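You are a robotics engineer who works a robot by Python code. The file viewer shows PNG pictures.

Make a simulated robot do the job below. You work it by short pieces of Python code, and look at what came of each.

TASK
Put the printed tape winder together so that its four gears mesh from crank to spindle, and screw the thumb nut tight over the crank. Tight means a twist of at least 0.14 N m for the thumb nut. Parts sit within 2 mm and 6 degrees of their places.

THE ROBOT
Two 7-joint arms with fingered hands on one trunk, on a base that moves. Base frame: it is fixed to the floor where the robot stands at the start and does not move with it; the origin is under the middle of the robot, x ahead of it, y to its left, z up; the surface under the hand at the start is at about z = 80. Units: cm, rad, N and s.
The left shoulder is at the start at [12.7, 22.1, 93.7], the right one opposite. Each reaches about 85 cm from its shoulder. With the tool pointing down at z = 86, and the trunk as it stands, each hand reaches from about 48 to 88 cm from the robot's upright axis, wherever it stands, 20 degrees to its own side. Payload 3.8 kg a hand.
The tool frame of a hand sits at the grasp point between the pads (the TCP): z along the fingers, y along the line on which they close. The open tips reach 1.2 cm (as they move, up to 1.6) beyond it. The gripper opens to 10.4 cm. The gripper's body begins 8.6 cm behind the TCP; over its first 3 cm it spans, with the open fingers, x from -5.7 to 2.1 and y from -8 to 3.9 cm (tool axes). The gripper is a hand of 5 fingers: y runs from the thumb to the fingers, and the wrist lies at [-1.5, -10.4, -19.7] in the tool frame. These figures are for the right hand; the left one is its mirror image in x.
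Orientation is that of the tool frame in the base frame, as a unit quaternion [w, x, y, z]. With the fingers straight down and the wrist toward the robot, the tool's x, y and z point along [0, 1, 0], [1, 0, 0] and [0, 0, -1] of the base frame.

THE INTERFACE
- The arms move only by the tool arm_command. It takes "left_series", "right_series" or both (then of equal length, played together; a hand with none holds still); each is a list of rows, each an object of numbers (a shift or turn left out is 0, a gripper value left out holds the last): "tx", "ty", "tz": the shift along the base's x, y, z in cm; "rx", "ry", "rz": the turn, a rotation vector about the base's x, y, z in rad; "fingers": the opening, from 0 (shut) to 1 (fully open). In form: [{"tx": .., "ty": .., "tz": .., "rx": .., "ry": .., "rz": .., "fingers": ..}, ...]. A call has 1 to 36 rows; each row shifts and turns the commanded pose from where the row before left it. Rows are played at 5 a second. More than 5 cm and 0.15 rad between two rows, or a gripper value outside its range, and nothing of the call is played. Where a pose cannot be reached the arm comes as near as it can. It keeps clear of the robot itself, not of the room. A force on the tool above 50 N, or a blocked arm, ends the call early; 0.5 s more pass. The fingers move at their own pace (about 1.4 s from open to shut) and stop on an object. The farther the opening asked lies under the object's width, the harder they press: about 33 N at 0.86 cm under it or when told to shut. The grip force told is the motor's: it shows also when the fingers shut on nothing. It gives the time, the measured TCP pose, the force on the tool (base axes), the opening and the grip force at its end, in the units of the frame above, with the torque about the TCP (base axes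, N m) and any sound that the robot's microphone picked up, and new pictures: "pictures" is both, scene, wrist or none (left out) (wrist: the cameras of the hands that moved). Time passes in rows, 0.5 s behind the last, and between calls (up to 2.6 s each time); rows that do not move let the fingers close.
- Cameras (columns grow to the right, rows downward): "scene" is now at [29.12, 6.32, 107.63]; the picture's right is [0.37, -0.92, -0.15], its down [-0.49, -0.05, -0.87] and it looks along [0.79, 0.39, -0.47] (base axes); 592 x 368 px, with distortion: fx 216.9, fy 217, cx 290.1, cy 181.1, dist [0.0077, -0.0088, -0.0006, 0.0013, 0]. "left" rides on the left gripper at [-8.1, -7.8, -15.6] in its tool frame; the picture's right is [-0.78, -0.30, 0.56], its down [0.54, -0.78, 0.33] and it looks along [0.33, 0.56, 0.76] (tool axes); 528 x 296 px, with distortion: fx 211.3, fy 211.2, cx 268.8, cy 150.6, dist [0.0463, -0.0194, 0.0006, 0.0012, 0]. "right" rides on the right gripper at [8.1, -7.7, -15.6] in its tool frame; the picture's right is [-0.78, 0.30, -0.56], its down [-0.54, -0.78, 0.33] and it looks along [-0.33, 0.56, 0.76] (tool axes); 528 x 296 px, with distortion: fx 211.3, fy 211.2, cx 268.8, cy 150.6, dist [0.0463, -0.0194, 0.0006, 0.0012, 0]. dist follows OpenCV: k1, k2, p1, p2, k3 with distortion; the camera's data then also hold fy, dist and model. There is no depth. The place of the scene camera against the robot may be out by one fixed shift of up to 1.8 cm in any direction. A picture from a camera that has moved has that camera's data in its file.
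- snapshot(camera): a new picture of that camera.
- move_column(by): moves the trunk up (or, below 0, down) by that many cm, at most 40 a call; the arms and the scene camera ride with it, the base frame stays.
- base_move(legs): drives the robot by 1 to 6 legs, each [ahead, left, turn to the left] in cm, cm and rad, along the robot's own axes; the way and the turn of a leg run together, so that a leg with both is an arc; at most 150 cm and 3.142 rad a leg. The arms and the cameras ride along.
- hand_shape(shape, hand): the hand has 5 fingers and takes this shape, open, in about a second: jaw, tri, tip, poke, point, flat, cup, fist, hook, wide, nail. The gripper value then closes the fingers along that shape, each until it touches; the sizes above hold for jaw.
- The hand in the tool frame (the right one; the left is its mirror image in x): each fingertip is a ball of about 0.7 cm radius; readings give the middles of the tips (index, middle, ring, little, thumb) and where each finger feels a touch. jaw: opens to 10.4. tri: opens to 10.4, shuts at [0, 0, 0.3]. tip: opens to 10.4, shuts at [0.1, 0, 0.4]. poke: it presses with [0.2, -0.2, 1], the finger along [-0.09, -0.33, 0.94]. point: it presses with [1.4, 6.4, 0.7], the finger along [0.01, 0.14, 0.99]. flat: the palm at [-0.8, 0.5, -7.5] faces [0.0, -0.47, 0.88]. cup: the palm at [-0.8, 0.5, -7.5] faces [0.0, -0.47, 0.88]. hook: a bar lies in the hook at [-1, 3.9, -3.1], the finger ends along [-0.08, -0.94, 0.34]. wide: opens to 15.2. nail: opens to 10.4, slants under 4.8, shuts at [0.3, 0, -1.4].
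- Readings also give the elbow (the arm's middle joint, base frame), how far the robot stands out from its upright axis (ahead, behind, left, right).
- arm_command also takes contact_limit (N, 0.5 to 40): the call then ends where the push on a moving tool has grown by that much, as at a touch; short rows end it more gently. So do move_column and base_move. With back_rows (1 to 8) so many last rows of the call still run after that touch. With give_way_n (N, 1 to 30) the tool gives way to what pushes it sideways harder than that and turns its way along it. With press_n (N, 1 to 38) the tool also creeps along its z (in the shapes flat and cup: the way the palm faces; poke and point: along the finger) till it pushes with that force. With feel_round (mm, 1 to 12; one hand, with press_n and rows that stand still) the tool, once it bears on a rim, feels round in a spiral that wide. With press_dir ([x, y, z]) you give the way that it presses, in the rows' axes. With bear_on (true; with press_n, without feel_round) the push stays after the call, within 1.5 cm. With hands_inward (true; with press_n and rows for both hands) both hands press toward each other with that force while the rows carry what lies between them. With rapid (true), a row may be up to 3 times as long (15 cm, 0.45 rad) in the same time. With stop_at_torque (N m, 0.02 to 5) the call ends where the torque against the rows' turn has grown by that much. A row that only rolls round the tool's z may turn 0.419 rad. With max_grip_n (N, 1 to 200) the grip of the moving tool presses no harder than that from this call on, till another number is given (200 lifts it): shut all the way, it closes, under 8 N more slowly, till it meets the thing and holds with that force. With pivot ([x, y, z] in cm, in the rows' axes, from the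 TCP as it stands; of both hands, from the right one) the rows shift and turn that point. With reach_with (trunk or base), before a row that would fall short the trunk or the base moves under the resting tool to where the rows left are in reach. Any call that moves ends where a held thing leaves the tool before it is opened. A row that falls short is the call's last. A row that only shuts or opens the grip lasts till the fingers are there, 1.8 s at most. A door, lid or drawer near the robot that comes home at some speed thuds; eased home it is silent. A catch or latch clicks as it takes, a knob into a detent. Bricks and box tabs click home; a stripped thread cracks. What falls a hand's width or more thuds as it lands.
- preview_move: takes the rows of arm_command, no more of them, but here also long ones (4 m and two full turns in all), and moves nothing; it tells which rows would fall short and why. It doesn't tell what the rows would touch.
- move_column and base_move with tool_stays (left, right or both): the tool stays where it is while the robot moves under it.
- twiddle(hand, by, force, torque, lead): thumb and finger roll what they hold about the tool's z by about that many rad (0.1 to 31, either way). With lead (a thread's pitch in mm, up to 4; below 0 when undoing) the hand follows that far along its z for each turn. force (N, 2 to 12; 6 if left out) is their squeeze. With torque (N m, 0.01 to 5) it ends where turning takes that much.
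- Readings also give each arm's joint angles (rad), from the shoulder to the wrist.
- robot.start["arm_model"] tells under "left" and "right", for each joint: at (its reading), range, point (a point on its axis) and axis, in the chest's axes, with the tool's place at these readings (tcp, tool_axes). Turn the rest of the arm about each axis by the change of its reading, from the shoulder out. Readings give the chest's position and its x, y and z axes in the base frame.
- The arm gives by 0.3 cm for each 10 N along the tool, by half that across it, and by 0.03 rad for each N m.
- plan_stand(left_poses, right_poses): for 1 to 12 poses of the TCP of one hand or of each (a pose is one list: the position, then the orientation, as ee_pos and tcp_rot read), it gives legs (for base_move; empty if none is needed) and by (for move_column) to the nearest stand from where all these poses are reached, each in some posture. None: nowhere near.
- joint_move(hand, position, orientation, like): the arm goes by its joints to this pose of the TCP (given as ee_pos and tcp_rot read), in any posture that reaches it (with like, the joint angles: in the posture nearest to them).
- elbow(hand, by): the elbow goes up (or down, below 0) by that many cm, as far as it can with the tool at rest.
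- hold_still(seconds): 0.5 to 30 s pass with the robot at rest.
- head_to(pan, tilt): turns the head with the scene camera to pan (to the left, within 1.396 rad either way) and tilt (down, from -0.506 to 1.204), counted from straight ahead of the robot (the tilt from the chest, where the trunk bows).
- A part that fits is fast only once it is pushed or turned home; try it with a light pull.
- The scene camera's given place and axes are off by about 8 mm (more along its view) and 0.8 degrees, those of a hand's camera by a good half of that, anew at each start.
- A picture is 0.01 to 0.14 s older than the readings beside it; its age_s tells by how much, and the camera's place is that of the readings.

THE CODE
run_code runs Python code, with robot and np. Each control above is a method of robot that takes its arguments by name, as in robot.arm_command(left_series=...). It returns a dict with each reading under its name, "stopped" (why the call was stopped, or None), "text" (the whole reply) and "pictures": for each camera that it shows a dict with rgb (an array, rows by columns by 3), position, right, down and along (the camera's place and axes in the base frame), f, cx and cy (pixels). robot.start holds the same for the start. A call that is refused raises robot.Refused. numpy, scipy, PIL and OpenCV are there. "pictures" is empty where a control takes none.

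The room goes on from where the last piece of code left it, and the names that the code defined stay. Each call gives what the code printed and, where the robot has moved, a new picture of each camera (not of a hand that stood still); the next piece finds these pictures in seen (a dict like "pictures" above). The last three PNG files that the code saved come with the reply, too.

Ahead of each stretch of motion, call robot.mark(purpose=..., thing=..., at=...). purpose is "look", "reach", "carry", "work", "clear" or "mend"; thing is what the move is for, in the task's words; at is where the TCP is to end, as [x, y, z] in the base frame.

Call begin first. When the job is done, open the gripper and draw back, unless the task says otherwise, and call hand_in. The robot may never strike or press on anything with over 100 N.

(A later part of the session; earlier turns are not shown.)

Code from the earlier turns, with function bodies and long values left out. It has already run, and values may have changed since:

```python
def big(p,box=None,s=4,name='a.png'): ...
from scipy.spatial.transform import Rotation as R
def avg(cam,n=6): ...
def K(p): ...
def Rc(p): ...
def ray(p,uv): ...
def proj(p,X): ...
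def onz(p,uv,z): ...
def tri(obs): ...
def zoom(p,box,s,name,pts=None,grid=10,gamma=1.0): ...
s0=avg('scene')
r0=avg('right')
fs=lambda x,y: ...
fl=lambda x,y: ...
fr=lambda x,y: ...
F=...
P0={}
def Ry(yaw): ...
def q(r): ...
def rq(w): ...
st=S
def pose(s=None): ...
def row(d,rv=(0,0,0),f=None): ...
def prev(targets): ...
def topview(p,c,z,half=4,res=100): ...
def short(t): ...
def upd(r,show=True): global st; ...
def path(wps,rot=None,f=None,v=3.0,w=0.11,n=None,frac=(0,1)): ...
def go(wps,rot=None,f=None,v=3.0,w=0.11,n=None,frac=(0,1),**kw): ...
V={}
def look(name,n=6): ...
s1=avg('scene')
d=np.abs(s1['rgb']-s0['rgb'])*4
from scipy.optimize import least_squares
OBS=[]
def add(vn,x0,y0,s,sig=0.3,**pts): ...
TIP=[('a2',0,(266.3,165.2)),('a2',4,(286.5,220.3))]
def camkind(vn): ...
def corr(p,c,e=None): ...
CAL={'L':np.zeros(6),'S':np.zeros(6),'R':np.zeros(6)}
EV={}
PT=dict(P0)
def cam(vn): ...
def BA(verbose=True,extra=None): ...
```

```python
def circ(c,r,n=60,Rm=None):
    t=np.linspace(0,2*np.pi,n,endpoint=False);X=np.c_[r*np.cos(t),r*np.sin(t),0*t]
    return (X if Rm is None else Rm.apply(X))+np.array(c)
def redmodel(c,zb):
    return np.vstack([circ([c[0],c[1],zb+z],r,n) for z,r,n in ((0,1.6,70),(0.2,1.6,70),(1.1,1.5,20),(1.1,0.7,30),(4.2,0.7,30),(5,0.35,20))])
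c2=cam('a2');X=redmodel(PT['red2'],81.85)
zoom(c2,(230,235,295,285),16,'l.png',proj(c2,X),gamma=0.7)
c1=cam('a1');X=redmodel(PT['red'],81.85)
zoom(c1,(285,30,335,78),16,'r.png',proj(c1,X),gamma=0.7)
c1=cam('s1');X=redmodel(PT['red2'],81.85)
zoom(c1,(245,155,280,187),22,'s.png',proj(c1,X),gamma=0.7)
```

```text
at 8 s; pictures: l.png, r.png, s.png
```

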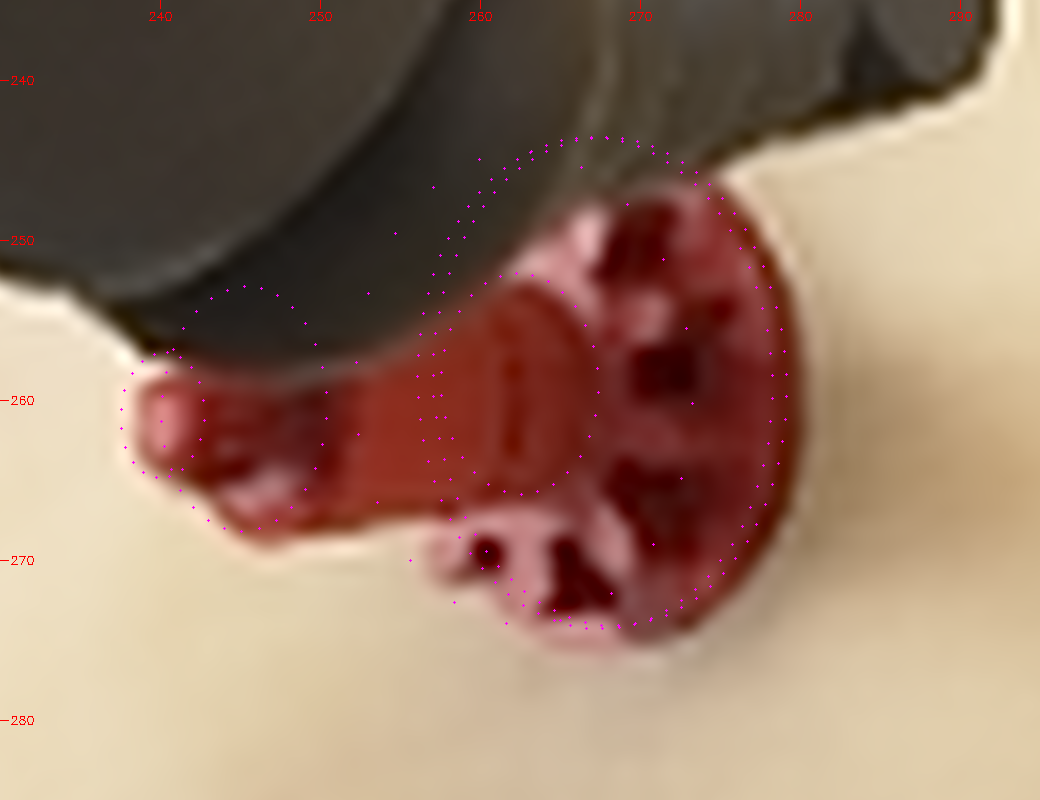

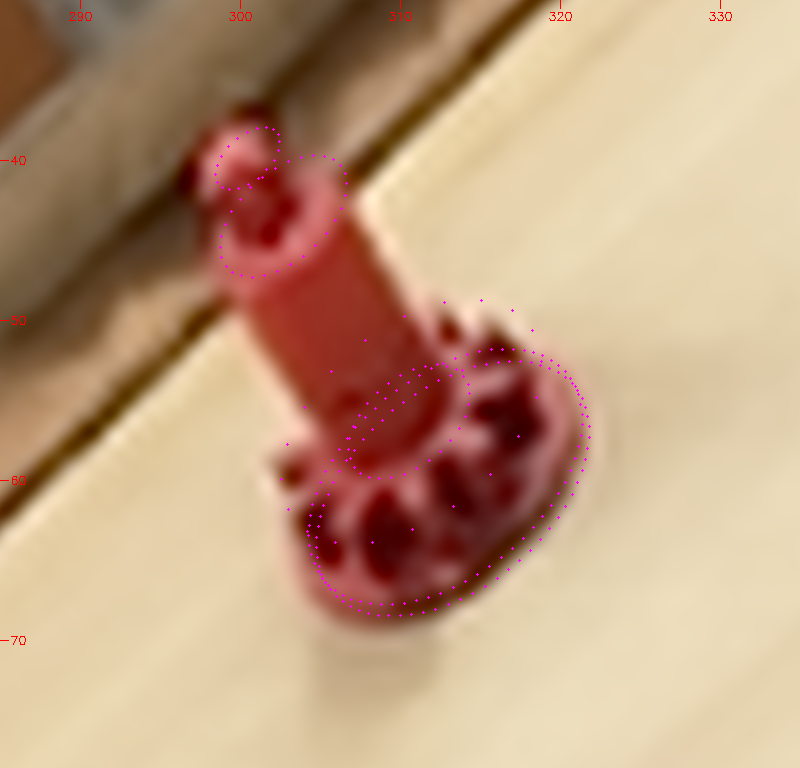

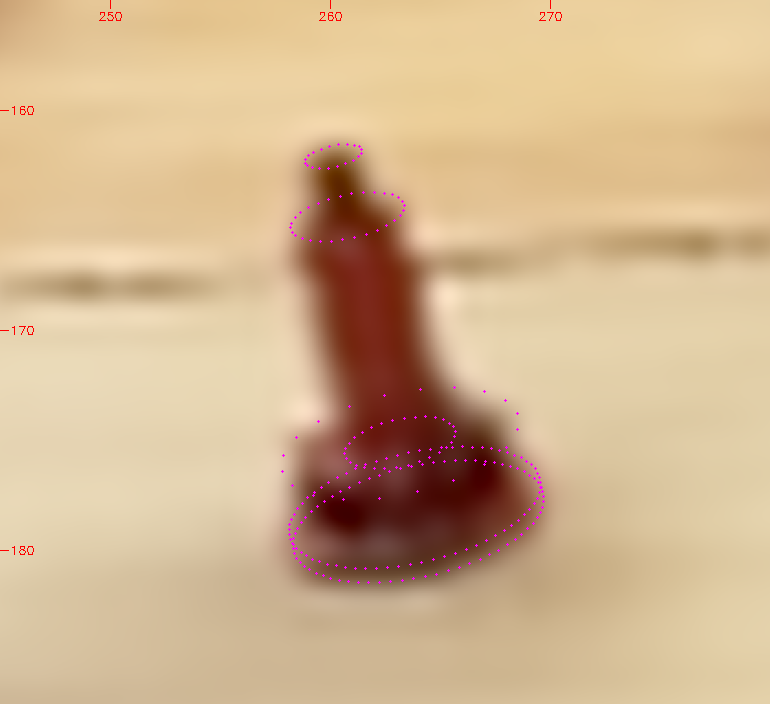

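```python
robot.mark(purpose='reach',thing='red spindle gear',at=[74.36,36.47,85.35])
go([[75.0,35.5,89.7],[74.36,36.47,88.2],[74.36,36.47,85.35]],0.1,f=0.33,v=2.0)
p=look('a3');c=cam('a3')
zoom(c,(240,150,330,240),11,'l.png',proj(c,redmodel([74.36,36.47],81.85)),gamma=0.8)
```

```text
t 11.6 stop None pos [74.27 36.65 85.25] rot [0.    0.    0.098] F [1.0, 0.3, -0.9] T [-0.03, -0.01, -0.02] w 3.41 g 0.0
  left_fingertips: [[-0.01, 2.42, 0.4], [0.88, -0.38, -4.6], [2.53, -0.64, -5.42], [3.75, -0.73, -6.23], [0.01, -2.51, 0.26]]
  left_joint angles: [-0.677, 2.293, 1.147, 1.19, 1.599, -1.042, 0.449]
  left joints allow a turn about the tool's z of: [0.873, -1.047]
at 12 s; pictures: scene, left, l.png
```

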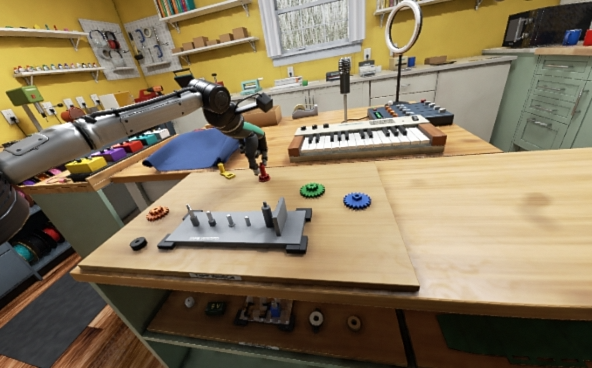

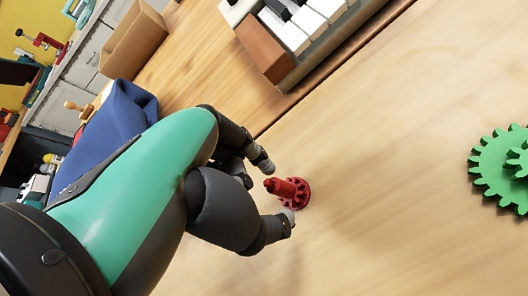

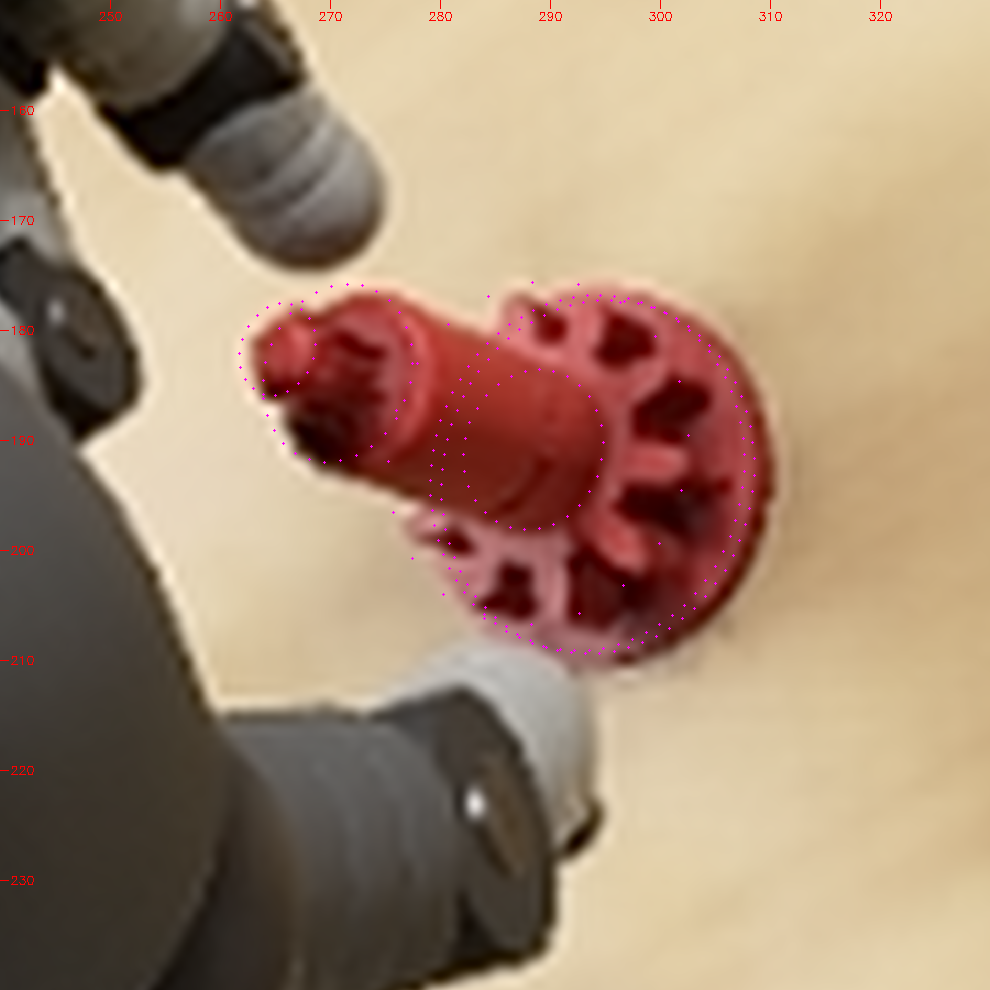

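```python
p,r=pose();d=np.array([74.37,36.43,85.25])-p
upd(robot.arm_command(left_series=[row(d,f=0.33),row([0,0,0],f=0.0)],max_grip_n=14))
p=look('a4');c=cam('a4')
zoom(c,(240,150,330,240),11,'l.png',proj(c,redmodel([74.35,36.42],81.85)),gamma=0.8)
```

```text
t 13.4 stop None pos [74.27 36.44 85.22] rot [0.    0.    0.098] F [-0.6, 0.0, -0.5] T [-0.03, 0.0, 0.01] w 1.11 g 14.2
  left_fingertips: [[-0.08, 1.07, 0.43], [0.87, -0.29, -5.21], [2.38, -0.73, -6.07], [3.61, -0.75, -6.63], [-0.01, -1.34, 0.23]]
  left_touch: [[-0.13, 0.61, 0.34], -, -, -, [-0.02, -0.89, 0.29]]
  left_joint angles: [-0.679, 2.299, 1.147, 1.19, 1.599, -1.04, 0.454]
  left joints allow a turn about the tool's z of: [0.873, -1.047]
at 13 s; pictures: scene, left, l.png
```

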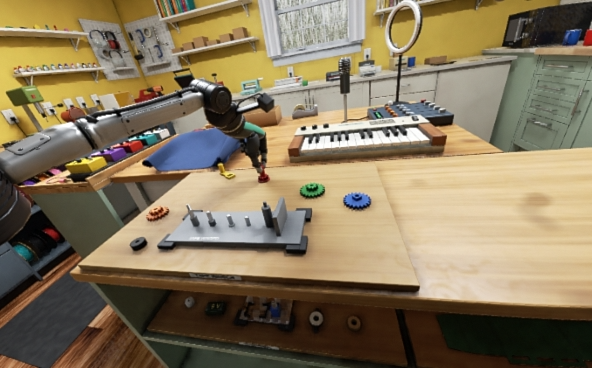

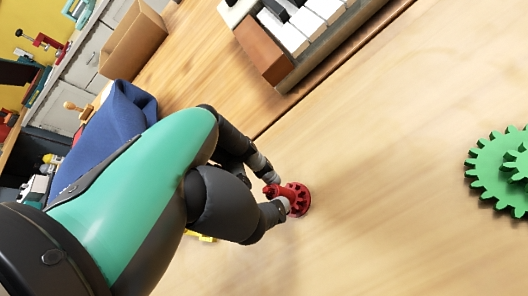

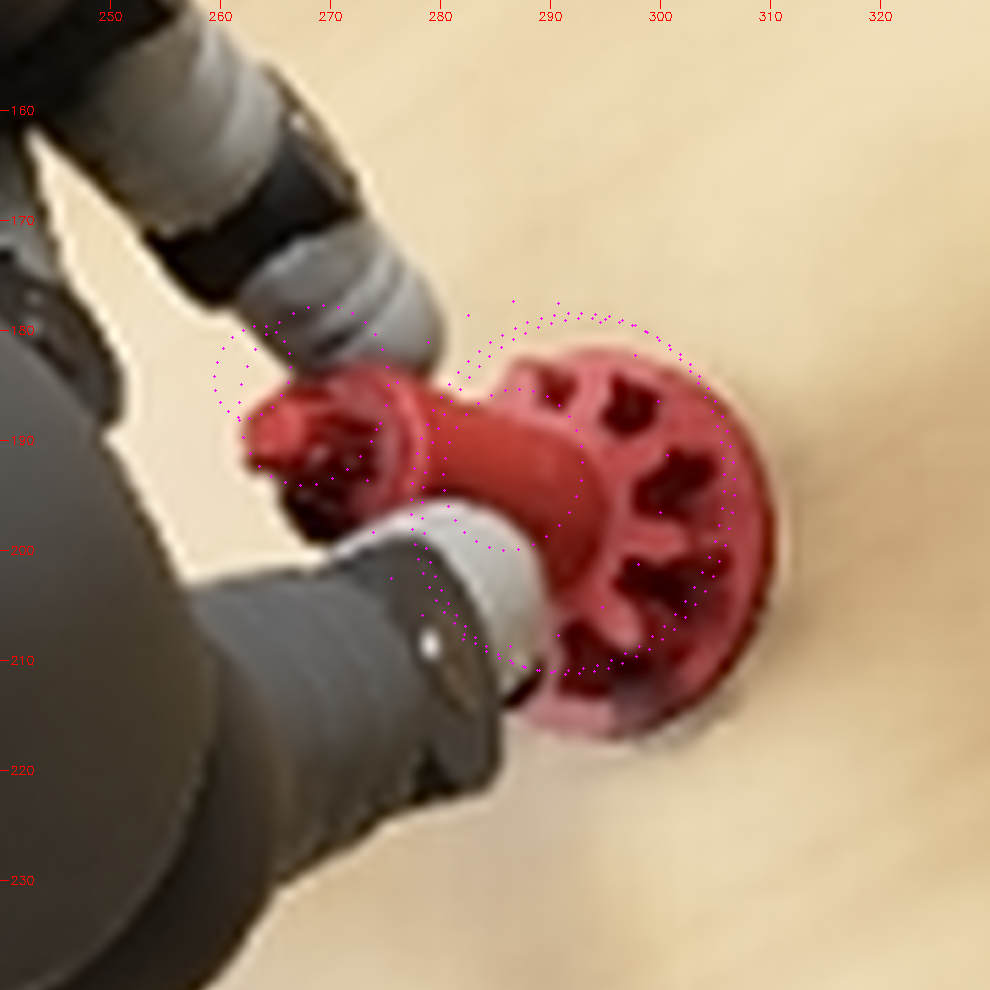

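```python
from scipy.ndimage import map_coordinates, gaussian_filter1d
def samp(img,uv): return map_coordinates(img,[uv[...,1],uv[...,0]],order=3,mode='nearest')
def radial_edges(c,img,ctr,r,angs,dr=0.35,sign=1):
    rr=np.linspace(r-dr,r+dr,71);out=[]
    for a in angs:
        X=np.array(ctr)+np.outer(rr,[np.cos(a),np.sin(a),0]);uv=proj(c,X)
        g=sign*gaussian_filter1d(samp(img,uv),3,order=1);i=np.argmax(g[4:-4])+4
        out.append(uv[i])
    return np.array(out)
def fitcirc(c,uvs,z,r=None):
    X=np.array([onz(c,uv,z) for uv in uvs])[:,:2]
    f=lambda x:np.linalg.norm(X-x[:2],axis=1)-(x[2] if r is None else r)
    x0=np.r_[X.mean(0),1.0]
    A=np.c_[2*X,np.ones(len(X))];s=np.linalg.lstsq(A,(X**2).sum(1),rcond=None)[0];x0=np.r_[s[:2],np.sqrt(s[2]+s[0]**2+s[1]**2)]
    so=least_squares(f,x0,loss='soft_l1',f_scale=0.02);return so.x,np.std(so.fun)
E={}
for vn,ctr,a0,a1 in (('a2',(74.35,36.42),-215,-60),('a3',(74.35,36.42),-195,-40),('a4',(73.95,36.35),-195,-40)):
    c=cam(vn);img=c['rgb'][...,1]
    uv=radial_edges(c,img,[*ctr,81.85],1.62,np.radians(np.linspace(a0,a1,40)));E[vn]=uv
    print(vn,fitcirc(c,uv,81.85),fitcirc(c,uv,81.85,1.6))
zoom(cam('a4'),(250,170,320,225),11,'l.png',E['a4'])
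zoom(cam('a3'),(250,170,320,225),11,'r.png',E['a3'])
zoom(cam('a2'),(230,235,295,285),11,'s.png',E['a2'])
print(onz(cam('a4'),(240+280/11,150+427/11),86.83),onz(cam('a3'),(240+285/11,150+347/11),86.83))
```

```text
a2 (array([74.33337146, 36.37241074,  1.61045152]), np.float64(0.03868728499382119)) (array([74.32738772, 36.36173503,  1.5812688 ]), np.float64(0.037777556484293005))
a3 (array([74.28662777, 36.39855394,  1.68891801]), np.float64(0.048928563325075565)) (array([74.24567879, 36.297453  ,  1.64727574]), np.float64(0.04875430074741299))
a4 (array([73.81364987, 36.29942654,  1.69384418]), np.float64(0.06404182743011325)) (array([73.7686527 , 36.19534708,  1.6238986 ]), np.float64(0.05920360534389408))
[73.85180833 36.29830218 86.83      ] [74.35104642 36.40955617 86.83      ]
at 13 s; pictures: l.png, r.png, s.png
```

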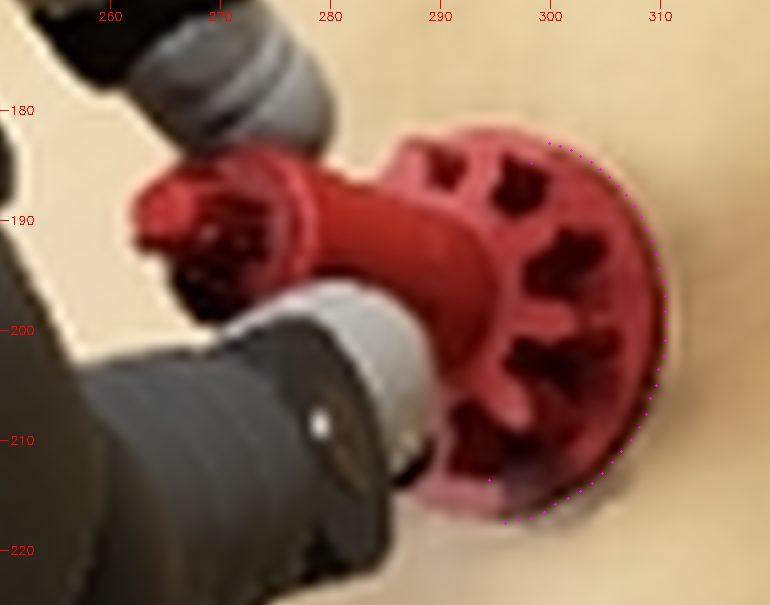

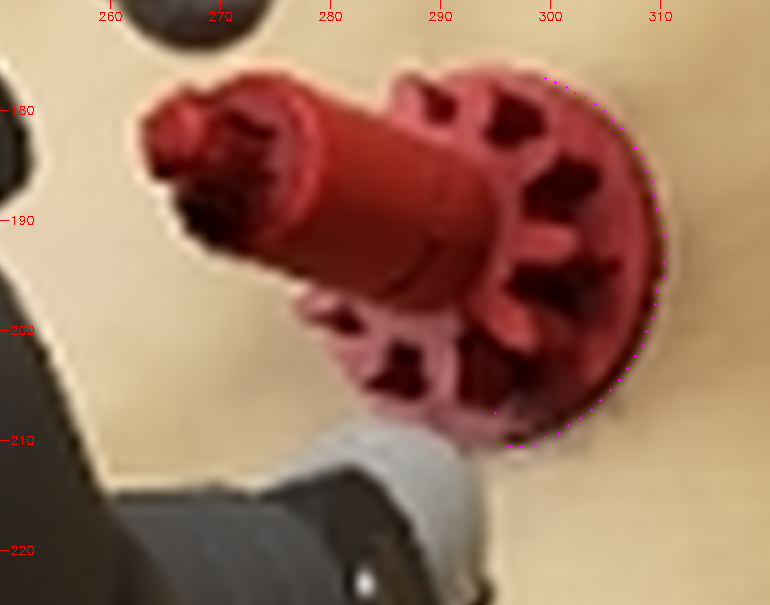

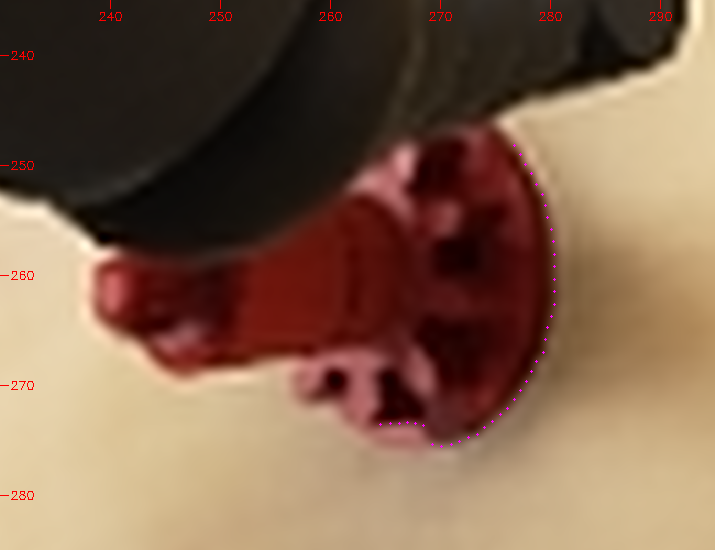

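```python
p,r=pose()
hold=r.inv().apply(np.array([73.83,36.30,81.85])-p);print(hold)
robot.mark(purpose='carry',thing='red spindle gear',at=[55.26,29.44,86.3])
go([[74.0,36.35,87.5],[68,34.2,90.5],[55.26,29.44,91]],0.1,v=2.6)
p=look('b1');c=cam('b1')
X=np.vstack([circ(p['tcp']+p['rot'].apply(hold),1.68)]+[circ(PT[k],0.4,16) for k in('p2','p3','p4','roller')])
zoom(c,(200,140,400,296),7,'l.png',proj(c,X),gamma=0.9)
```

```text
[-0.09646373 -0.45154706  3.37      ]
t 16.4 stop None pos [55.1  29.43 90.97] rot [ 0.    -0.003  0.099] F [-0.5, -0.2, -0.1] T [0.02, 0.03, -0.01] w 1.08 g 14.5
  left_fingertips: [[-0.08, 1.07, 0.43], [0.79, -0.19, -5.75], [2.54, -0.55, -6.53], [3.67, -0.51, -7.1], [-0.02, -1.42, 0.19]]
  left_touch: [[-0.11, 0.63, 0.34], -, -, -, [0.03, -0.91, 0.19]]
  left_joint angles: [-0.291, 1.892, 1.152, 2.047, 1.482, -1.4, 0.869]
  left joints allow a turn about the tool's z of: [2.618, -1.745]
at 16 s; pictures: scene, left, l.png
```

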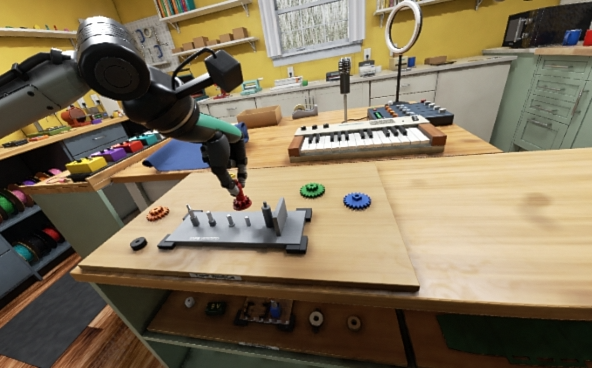

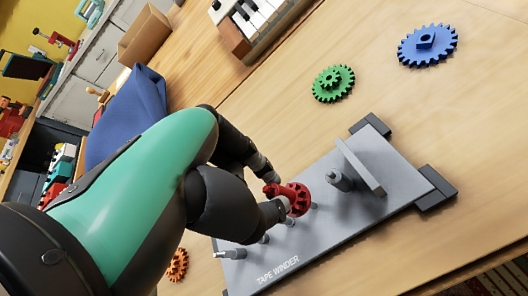

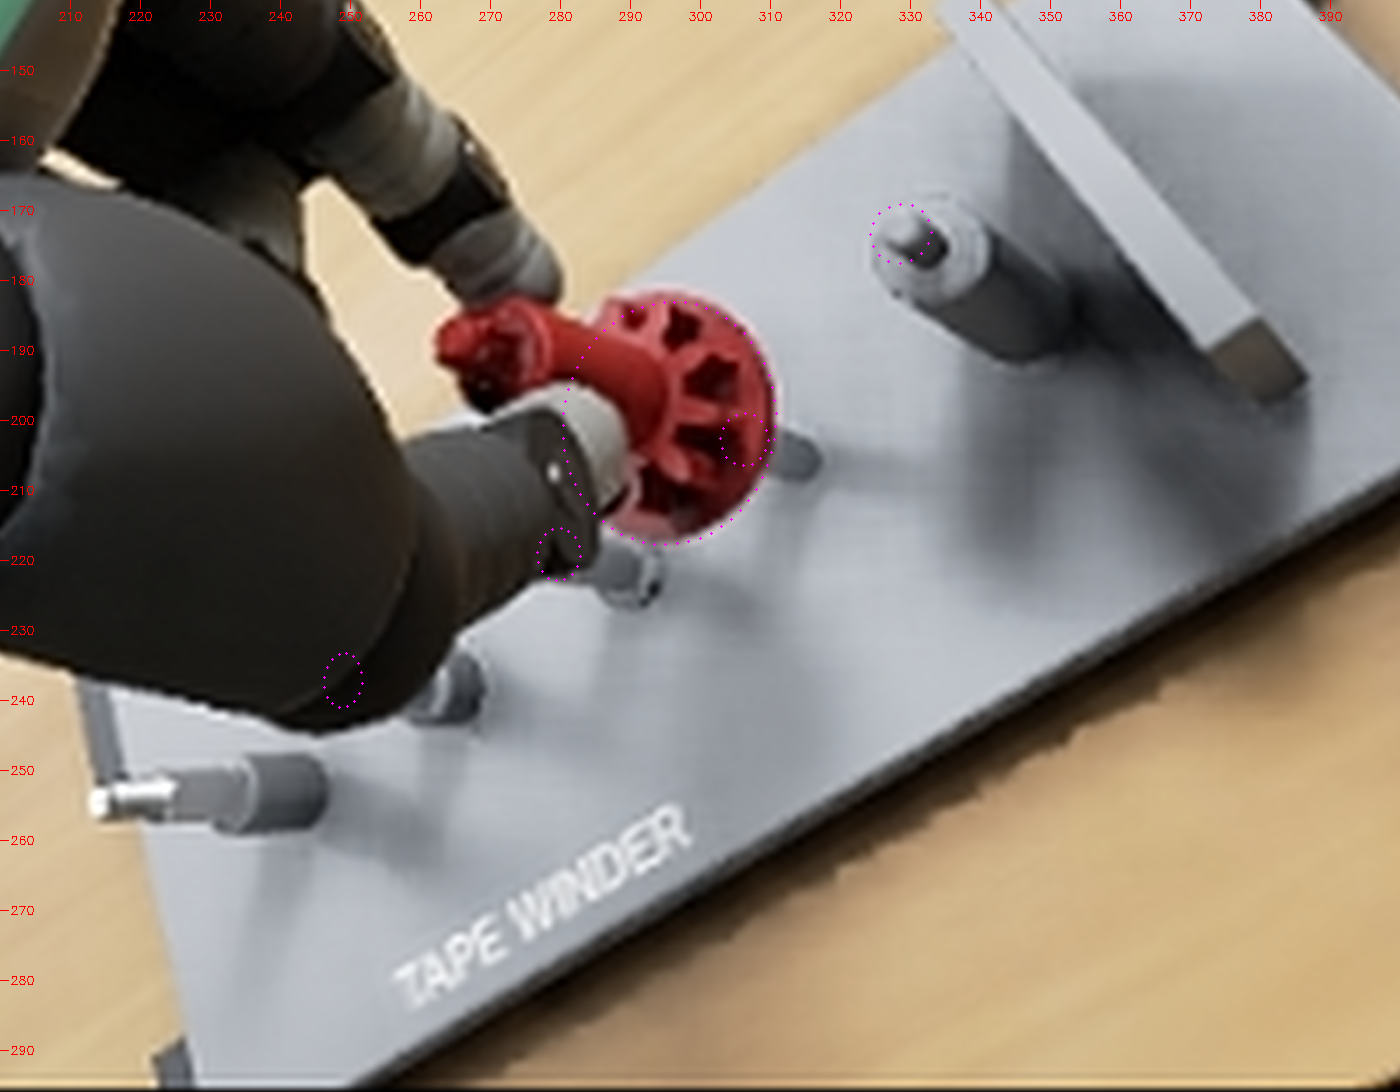

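```python
c=cam('b1')
zoom(c,(300,15,470,130),8,'l.png',proj(c,[PT[k] for k in('green','blue','cBR','kBR')]))
zoom(c,(320,120,470,220),9,'r.png',proj(c,[PT[k] for k in('cFR','wallF','wallF2','wallB','roller')]))
zoom(c,(160,235,260,296),12,'s.png',proj(c,[PT[k] for k in('p1','orange','p1b')]))
```

```text
at 16 s; pictures: l.png, r.png, s.png
```

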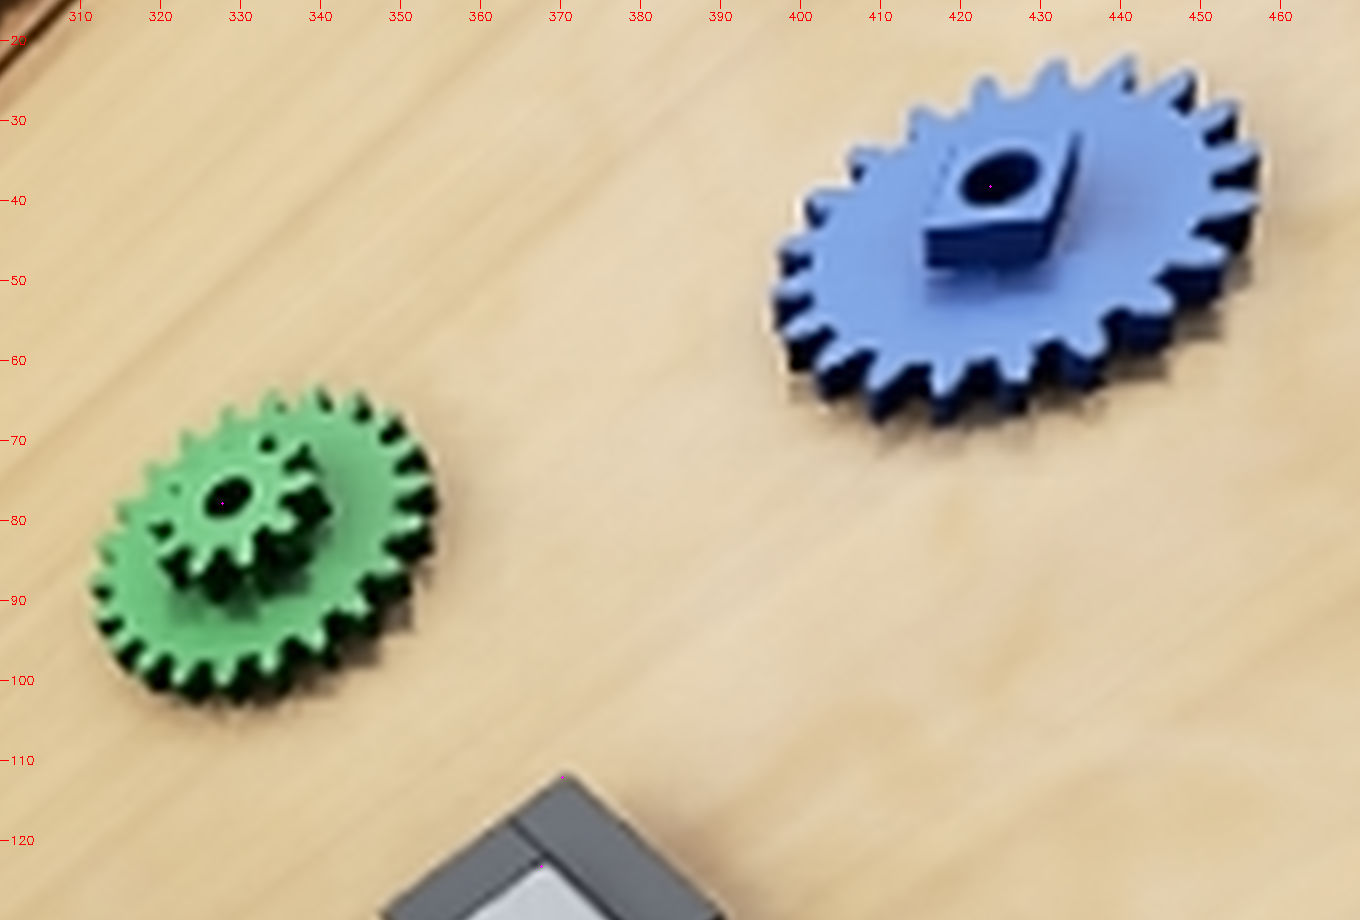

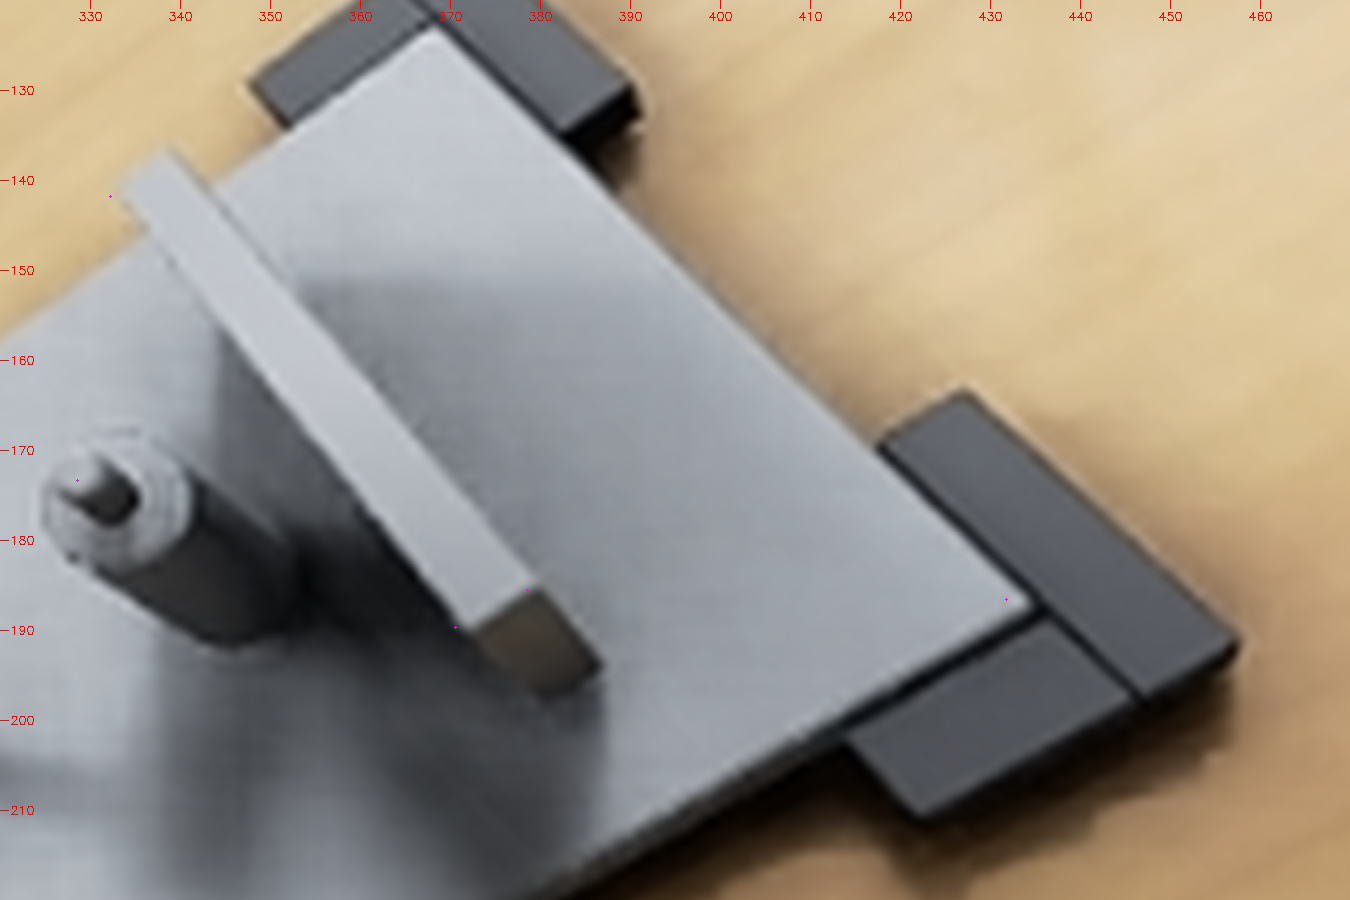

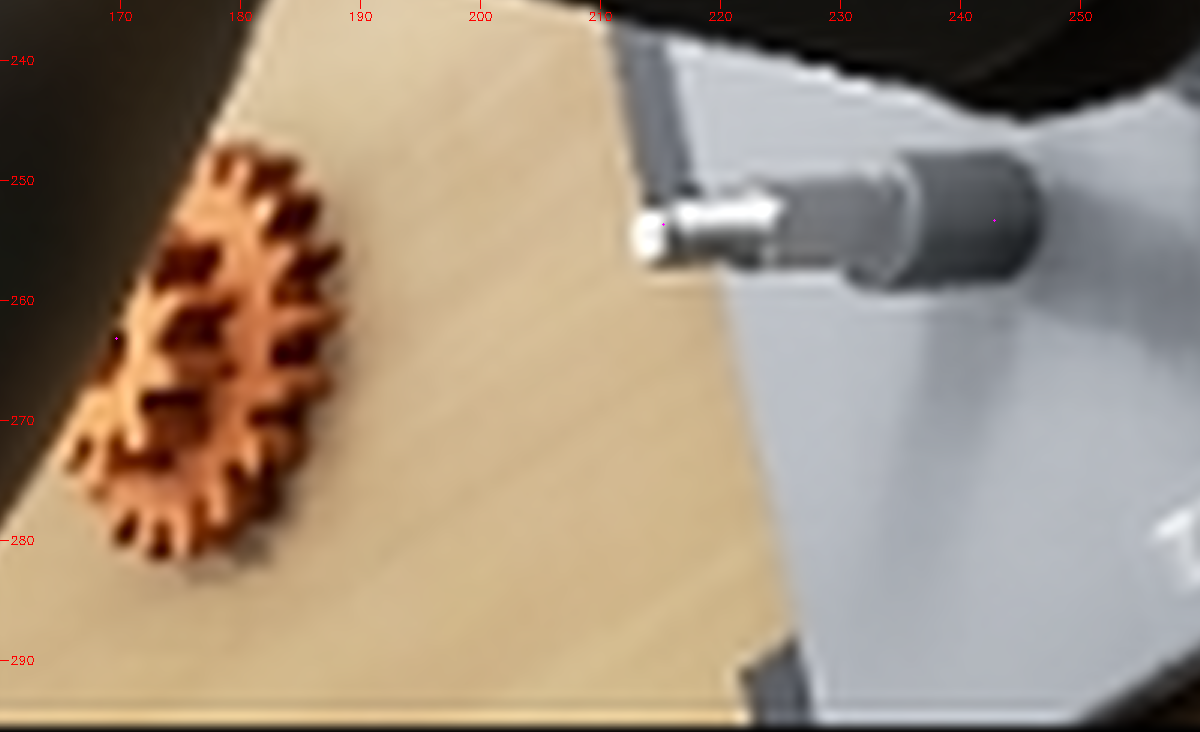

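```python
add('b1',300,15,8,green=(229,497),blue=(1000,177),kBR=(567,772))
add('b1',320,120,9,cBR=(434,24),cFR=(1035,603),wallF=(467,630),wallF2=(538,586),wallB=(116,187),roller=(83,474))
add('b1',160,235,12,p1=(651,238))
add('b1',200,140,7,0.5,p4b=(800,459))
add('a1',270,130,8,0.5,p4b=(914,446))
add('a3',240,150,11,0.5,red2=(285,347))
add('a1',0,0,3,0.6,orange=(652,751))
TIP+= [('a3',0,(240+309/11,150+194/11)),('a3',4,(240+497/11,150+742/11))]
def extra(P):
    u=(P['p4']-P['p1'])[:2];u=u/np.linalg.norm(u);n=np.array([-u[1],u[0]])
    return np.r_[(P['p4b']-P['p4'])[:2]/0.02,(P['p4b'][2]-P['cFR'][2])/0.1,[(P[k]-P['p1'])[:2]@n/0.02 for k in('p2','p3')],(P['green'][2]-P['orange'][2])/0.02]
BA(extra=extra)
for a,b in(('p1','p2'),('p2','p3'),('p3','p4')):print(np.linalg.norm((PT[a]-PT[b])[:2]))
c=cam('b1');E['b1']=radial_edges(c,c['rgb'][...,1],c['tcp']+c['rot'].apply(hold),1.66,np.radians(np.linspace(-185,-40,40)))
for zb in (81.7,81.85,82.0):
    print(zb,[fitcirc(cam(v),E[v],zb,1.66)[0][:2].round(2) for v in('a2','a3','a4')],fitcirc(c,E['b1'],zb+90.97-85.22,1.66)[0][:2].round(2),fitcirc(c,E['b1'],zb+90.97-85.22)[0].round(2))
```

```text
cost 25.75308806862264 116
L [-0.3176  0.1554  0.407  -0.0004  0.0022  0.001 ] [0.069 0.075 0.215 0.002 0.002 0.002]
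S [-0.1326 -0.4369 -0.1877 -0.0009 -0.0038  0.0007] [0.171 0.232 0.213 0.004 0.003 0.003]
R [ 0.2413  0.0094 -0.2105 -0.0038 -0.0017  0.0046] [0.23  0.213 0.212 0.004 0.004 0.004]
a1 [-0.0351 -0.0395  0.0061  0.0001  0.0007 -0.    ]
a2 [-0.0093 -0.0152  0.0049  0.0001  0.0001  0.0002]
a3 [ 0.0089  0.0057  0.0079 -0.      0.      0.    ]
b1 [ 0.0236  0.0467 -0.04    0.0004 -0.0002 -0.0002]
l0 [ 0.0108  0.006   0.011  -0.0008 -0.0006  0.0002]
r0 [-0.0009 -0.002   0.0049 -0.0002 -0.0001  0.0003]
s0 [-0.0018  0.0011  0.003   0.0002 -0.0001  0.0001]
s1 [ 0.0018 -0.001  -0.0018 -0.0002  0.0001 -0.0002]
blue [67.19 11.03 83.42] [0.14 0.12 0.22] maxerr 0.1
cBR [61.29 19.96 82.84] [0.11 0.11 0.2 ] maxerr 0.7
cFL [47.44 43.49 82.84] [0.11 0.13 0.2 ] maxerr 0.4
cFR [52.6  18.19 82.84] [0.1  0.11 0.2 ] maxerr 0.7
crankhole [74.54 48.07 82.49] [0.13 0.15 0.22] maxerr 0.4
green [69.93 21.26 83.48] [0.1  0.11 0.2 ] maxerr 0.2
kBR [62.51 19.12 82.71] [0.12 0.11 0.23] maxerr 0.2
knob [75.96 51.84 85.41] [0.42 0.31 0.39] maxerr 0.2
nut [45.91 49.39 82.91] [0.13 0.16 0.23] maxerr 0.1
orange [54.75 55.02 83.48] [0.13 0.16 0.2 ] maxerr 0.4
p1 [52.61 40.44 87.86] [0.1  0.13 0.2 ] maxerr 0.4
p1b [52.51 40.3  83.2 ] [0.18 0.19 0.29] maxerr 0.2
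p2 [53.38 36.67 86.14] [0.1  0.12 0.21] maxerr 0.2
p3 [54.19 32.69 85.28] [0.1  0.11 0.2 ] maxerr 0.3
p4 [54.89 29.23 84.86] [0.1  0.11 0.21] maxerr 0.2
p4b [54.89 29.23 82.86] [0.1  0.11 0.21] maxerr 1.0
red [79.64 29.59 87.01] [0.38 0.14 0.33] maxerr 0.1
red2 [74.51 36.46 86.71] [0.12 0.15 0.23] maxerr 0.2
roller [55.7  25.07 87.98] [0.1  0.11 0.2 ] maxerr 0.5
wallB [58.94 23.72 87.09] [0.11 0.11 0.2 ] maxerr 0.3
wallF [53.2  22.57 87.09] [0.1  0.11 0.2 ] maxerr 0.3
wallF2 [53.31 21.86 87.09] [0.1  0.11 0.2 ] maxerr 0.3
tip 0 [0.8 0.2] [-2.8  1.5]
tip 4 [-1.4  1.9] [-6.  2.]
tip 0 [ 0.5 -0.6] [-3.2  0.6]
tip 4 [-0.2 -1.4] [-4.8 -1.1]
3.8453518555681647
4.063421633079226
3.5281784632090205
81.7 [array([74.45, 36.4 ]), array([74.42, 36.39]), array([73.93, 36.28])] [54.87 29.31] [54.89 29.34  1.69]
81.85 [array([74.45, 36.31]), array([74.37, 36.34]), array([73.89, 36.23])] [54.83 29.26] [54.84 29.28  1.68]
82.0 [array([74.44, 36.22]), array([74.32, 36.3 ]), array([73.84, 36.18])] [54.78 29.21] [54.78 29.21  1.66]
at 16 s; pictures: none, as the robot has not moved
```

```python
rows=[row([0.01,-0.04,-0.5]),row([0.01,-0.04,-0.5])]+[row([0,0,-0.5])]*2+[row([0,0,-0.3])]*3+[row([0,0,-0.4])]*3+[row([0,0,-0.25])]*3
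print(sum(r['tz'] for r in rows))
upd(robot.arm_command(left_series=rows,contact_limit=4))
p=look('b2');c=cam('b2')
X=np.vstack([circ([*PT['p4'][:2],82.84],1.66)]+[circ(PT[k],0.4,16) for k in('p2','p3','roller')])
zoom(c,(230,140,380,260),8,'l.png',proj(c,X),gamma=0.9)
```

```text
-4.85
t 19.8 stop stopped in row 13 (left hand): the force on the tool changed by as much as was asked; the commanded pose now lies on the row's line, as far along as the tool got pos [55.33 29.39 86.44] rot [0.    0.    0.098] F [-0.5, -0.6, 2.5] T [-0.02, 0.02, 0.02] w 1.09 g 14.3
  left_fingertips: [[-0.08, 1.07, 0.43], [0.79, -0.19, -5.75], [2.54, -0.55, -6.53], [3.67, -0.51, -7.1], [-0.06, -1.38, 0.22]]
  left_touch: [[-0.11, 0.59, 0.33], -, -, -, [-0.13, -0.98, 0.33]]
  left_joint angles: [-0.337, 1.847, 1.08, 2.117, 1.389, -1.321, 0.915]
  left joints allow a turn about the tool's z of: [2.967, -2.094]
  stopped in row 13 (left hand): the force on the tool changed by as much as was asked; the commanded pose now lies on the row's line, as far along as the tool got
at 20 s; pictures: scene, left, l.png
```

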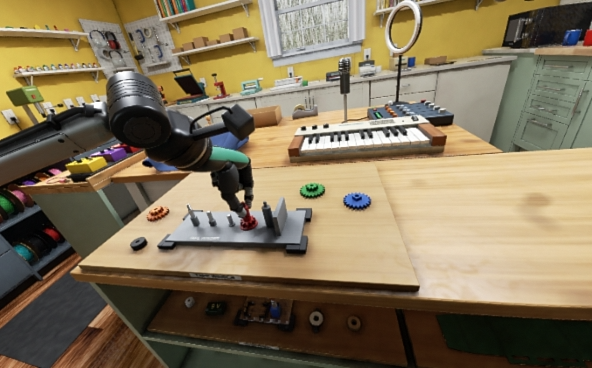

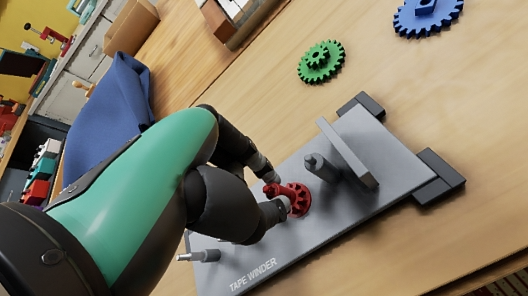

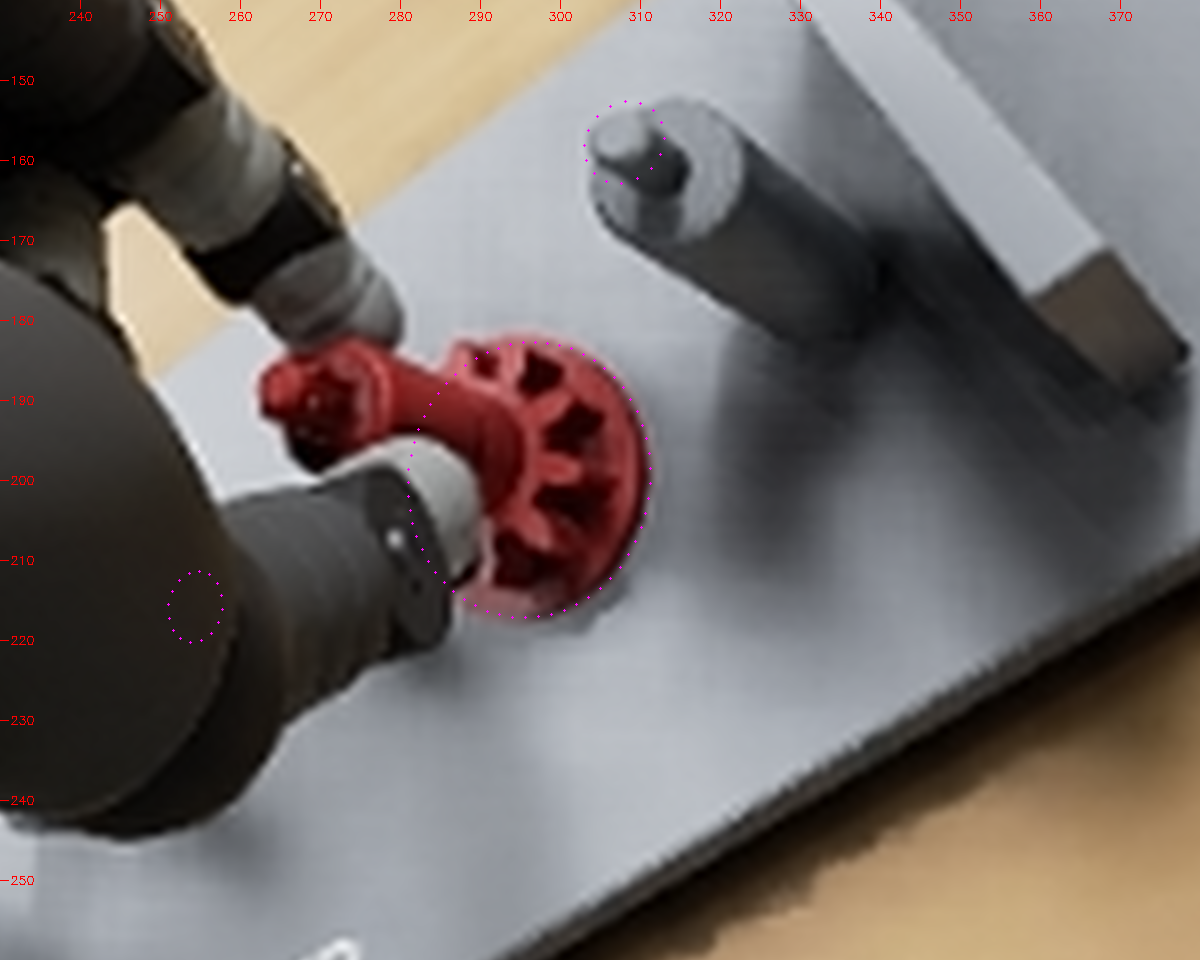

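```python
robot.mark(purpose='clear',thing='red spindle gear',at=[55.3,29.4,90.3])
upd(robot.arm_command(left_series=[row([0,0,0],f=0.3),row([0,0,0.5],f=0.42),row([0,0,1.3]),row([0,0.2,1.5]),row([0,0.6,0.7])]),False)
p=look('b3')
robot.mark(purpose='reach',thing='orange gear',at=[55.1,55.1,83.5])
go([[55.2,43,90.6],[55.1,51,89.3],[55.1,55.1,87.2]],0.1,f=0.42,v=3.0)
p=look('c1');c=cam('c1')
zoom(c,(240,150,350,245),10,'l.png',proj(c,circ(PT['orange'],0.42,16)))
c=cam('b3')
zoom(c,(240,140,380,260),8,'r.png',proj(c,np.vstack([circ(PT[k],0.4,16) for k in('p2','p3','roller')])))
```

```text
t 25.3 stop None pos [55.05 55.11 87.39] rot [0.003 0.    0.098] F [-0.2, -0.2, -0.7] T [-0.04, 0.0, -0.01] w 4.23 g 0.0
  left_fingertips: [[-0.02, 2.86, 0.34], [0.85, -0.37, -4.65], [2.5, -0.75, -5.52], [3.55, -0.79, -6.17], [-0.03, -2.93, 0.24]]
  left_joint angles: [-0.183, 1.557, 1.016, 1.59, 1.487, -1.34, 0.093]
  left joints allow a turn about the tool's z of: [1.396, -2.618]
at 25 s; pictures: scene, left, l.png, r.png
```

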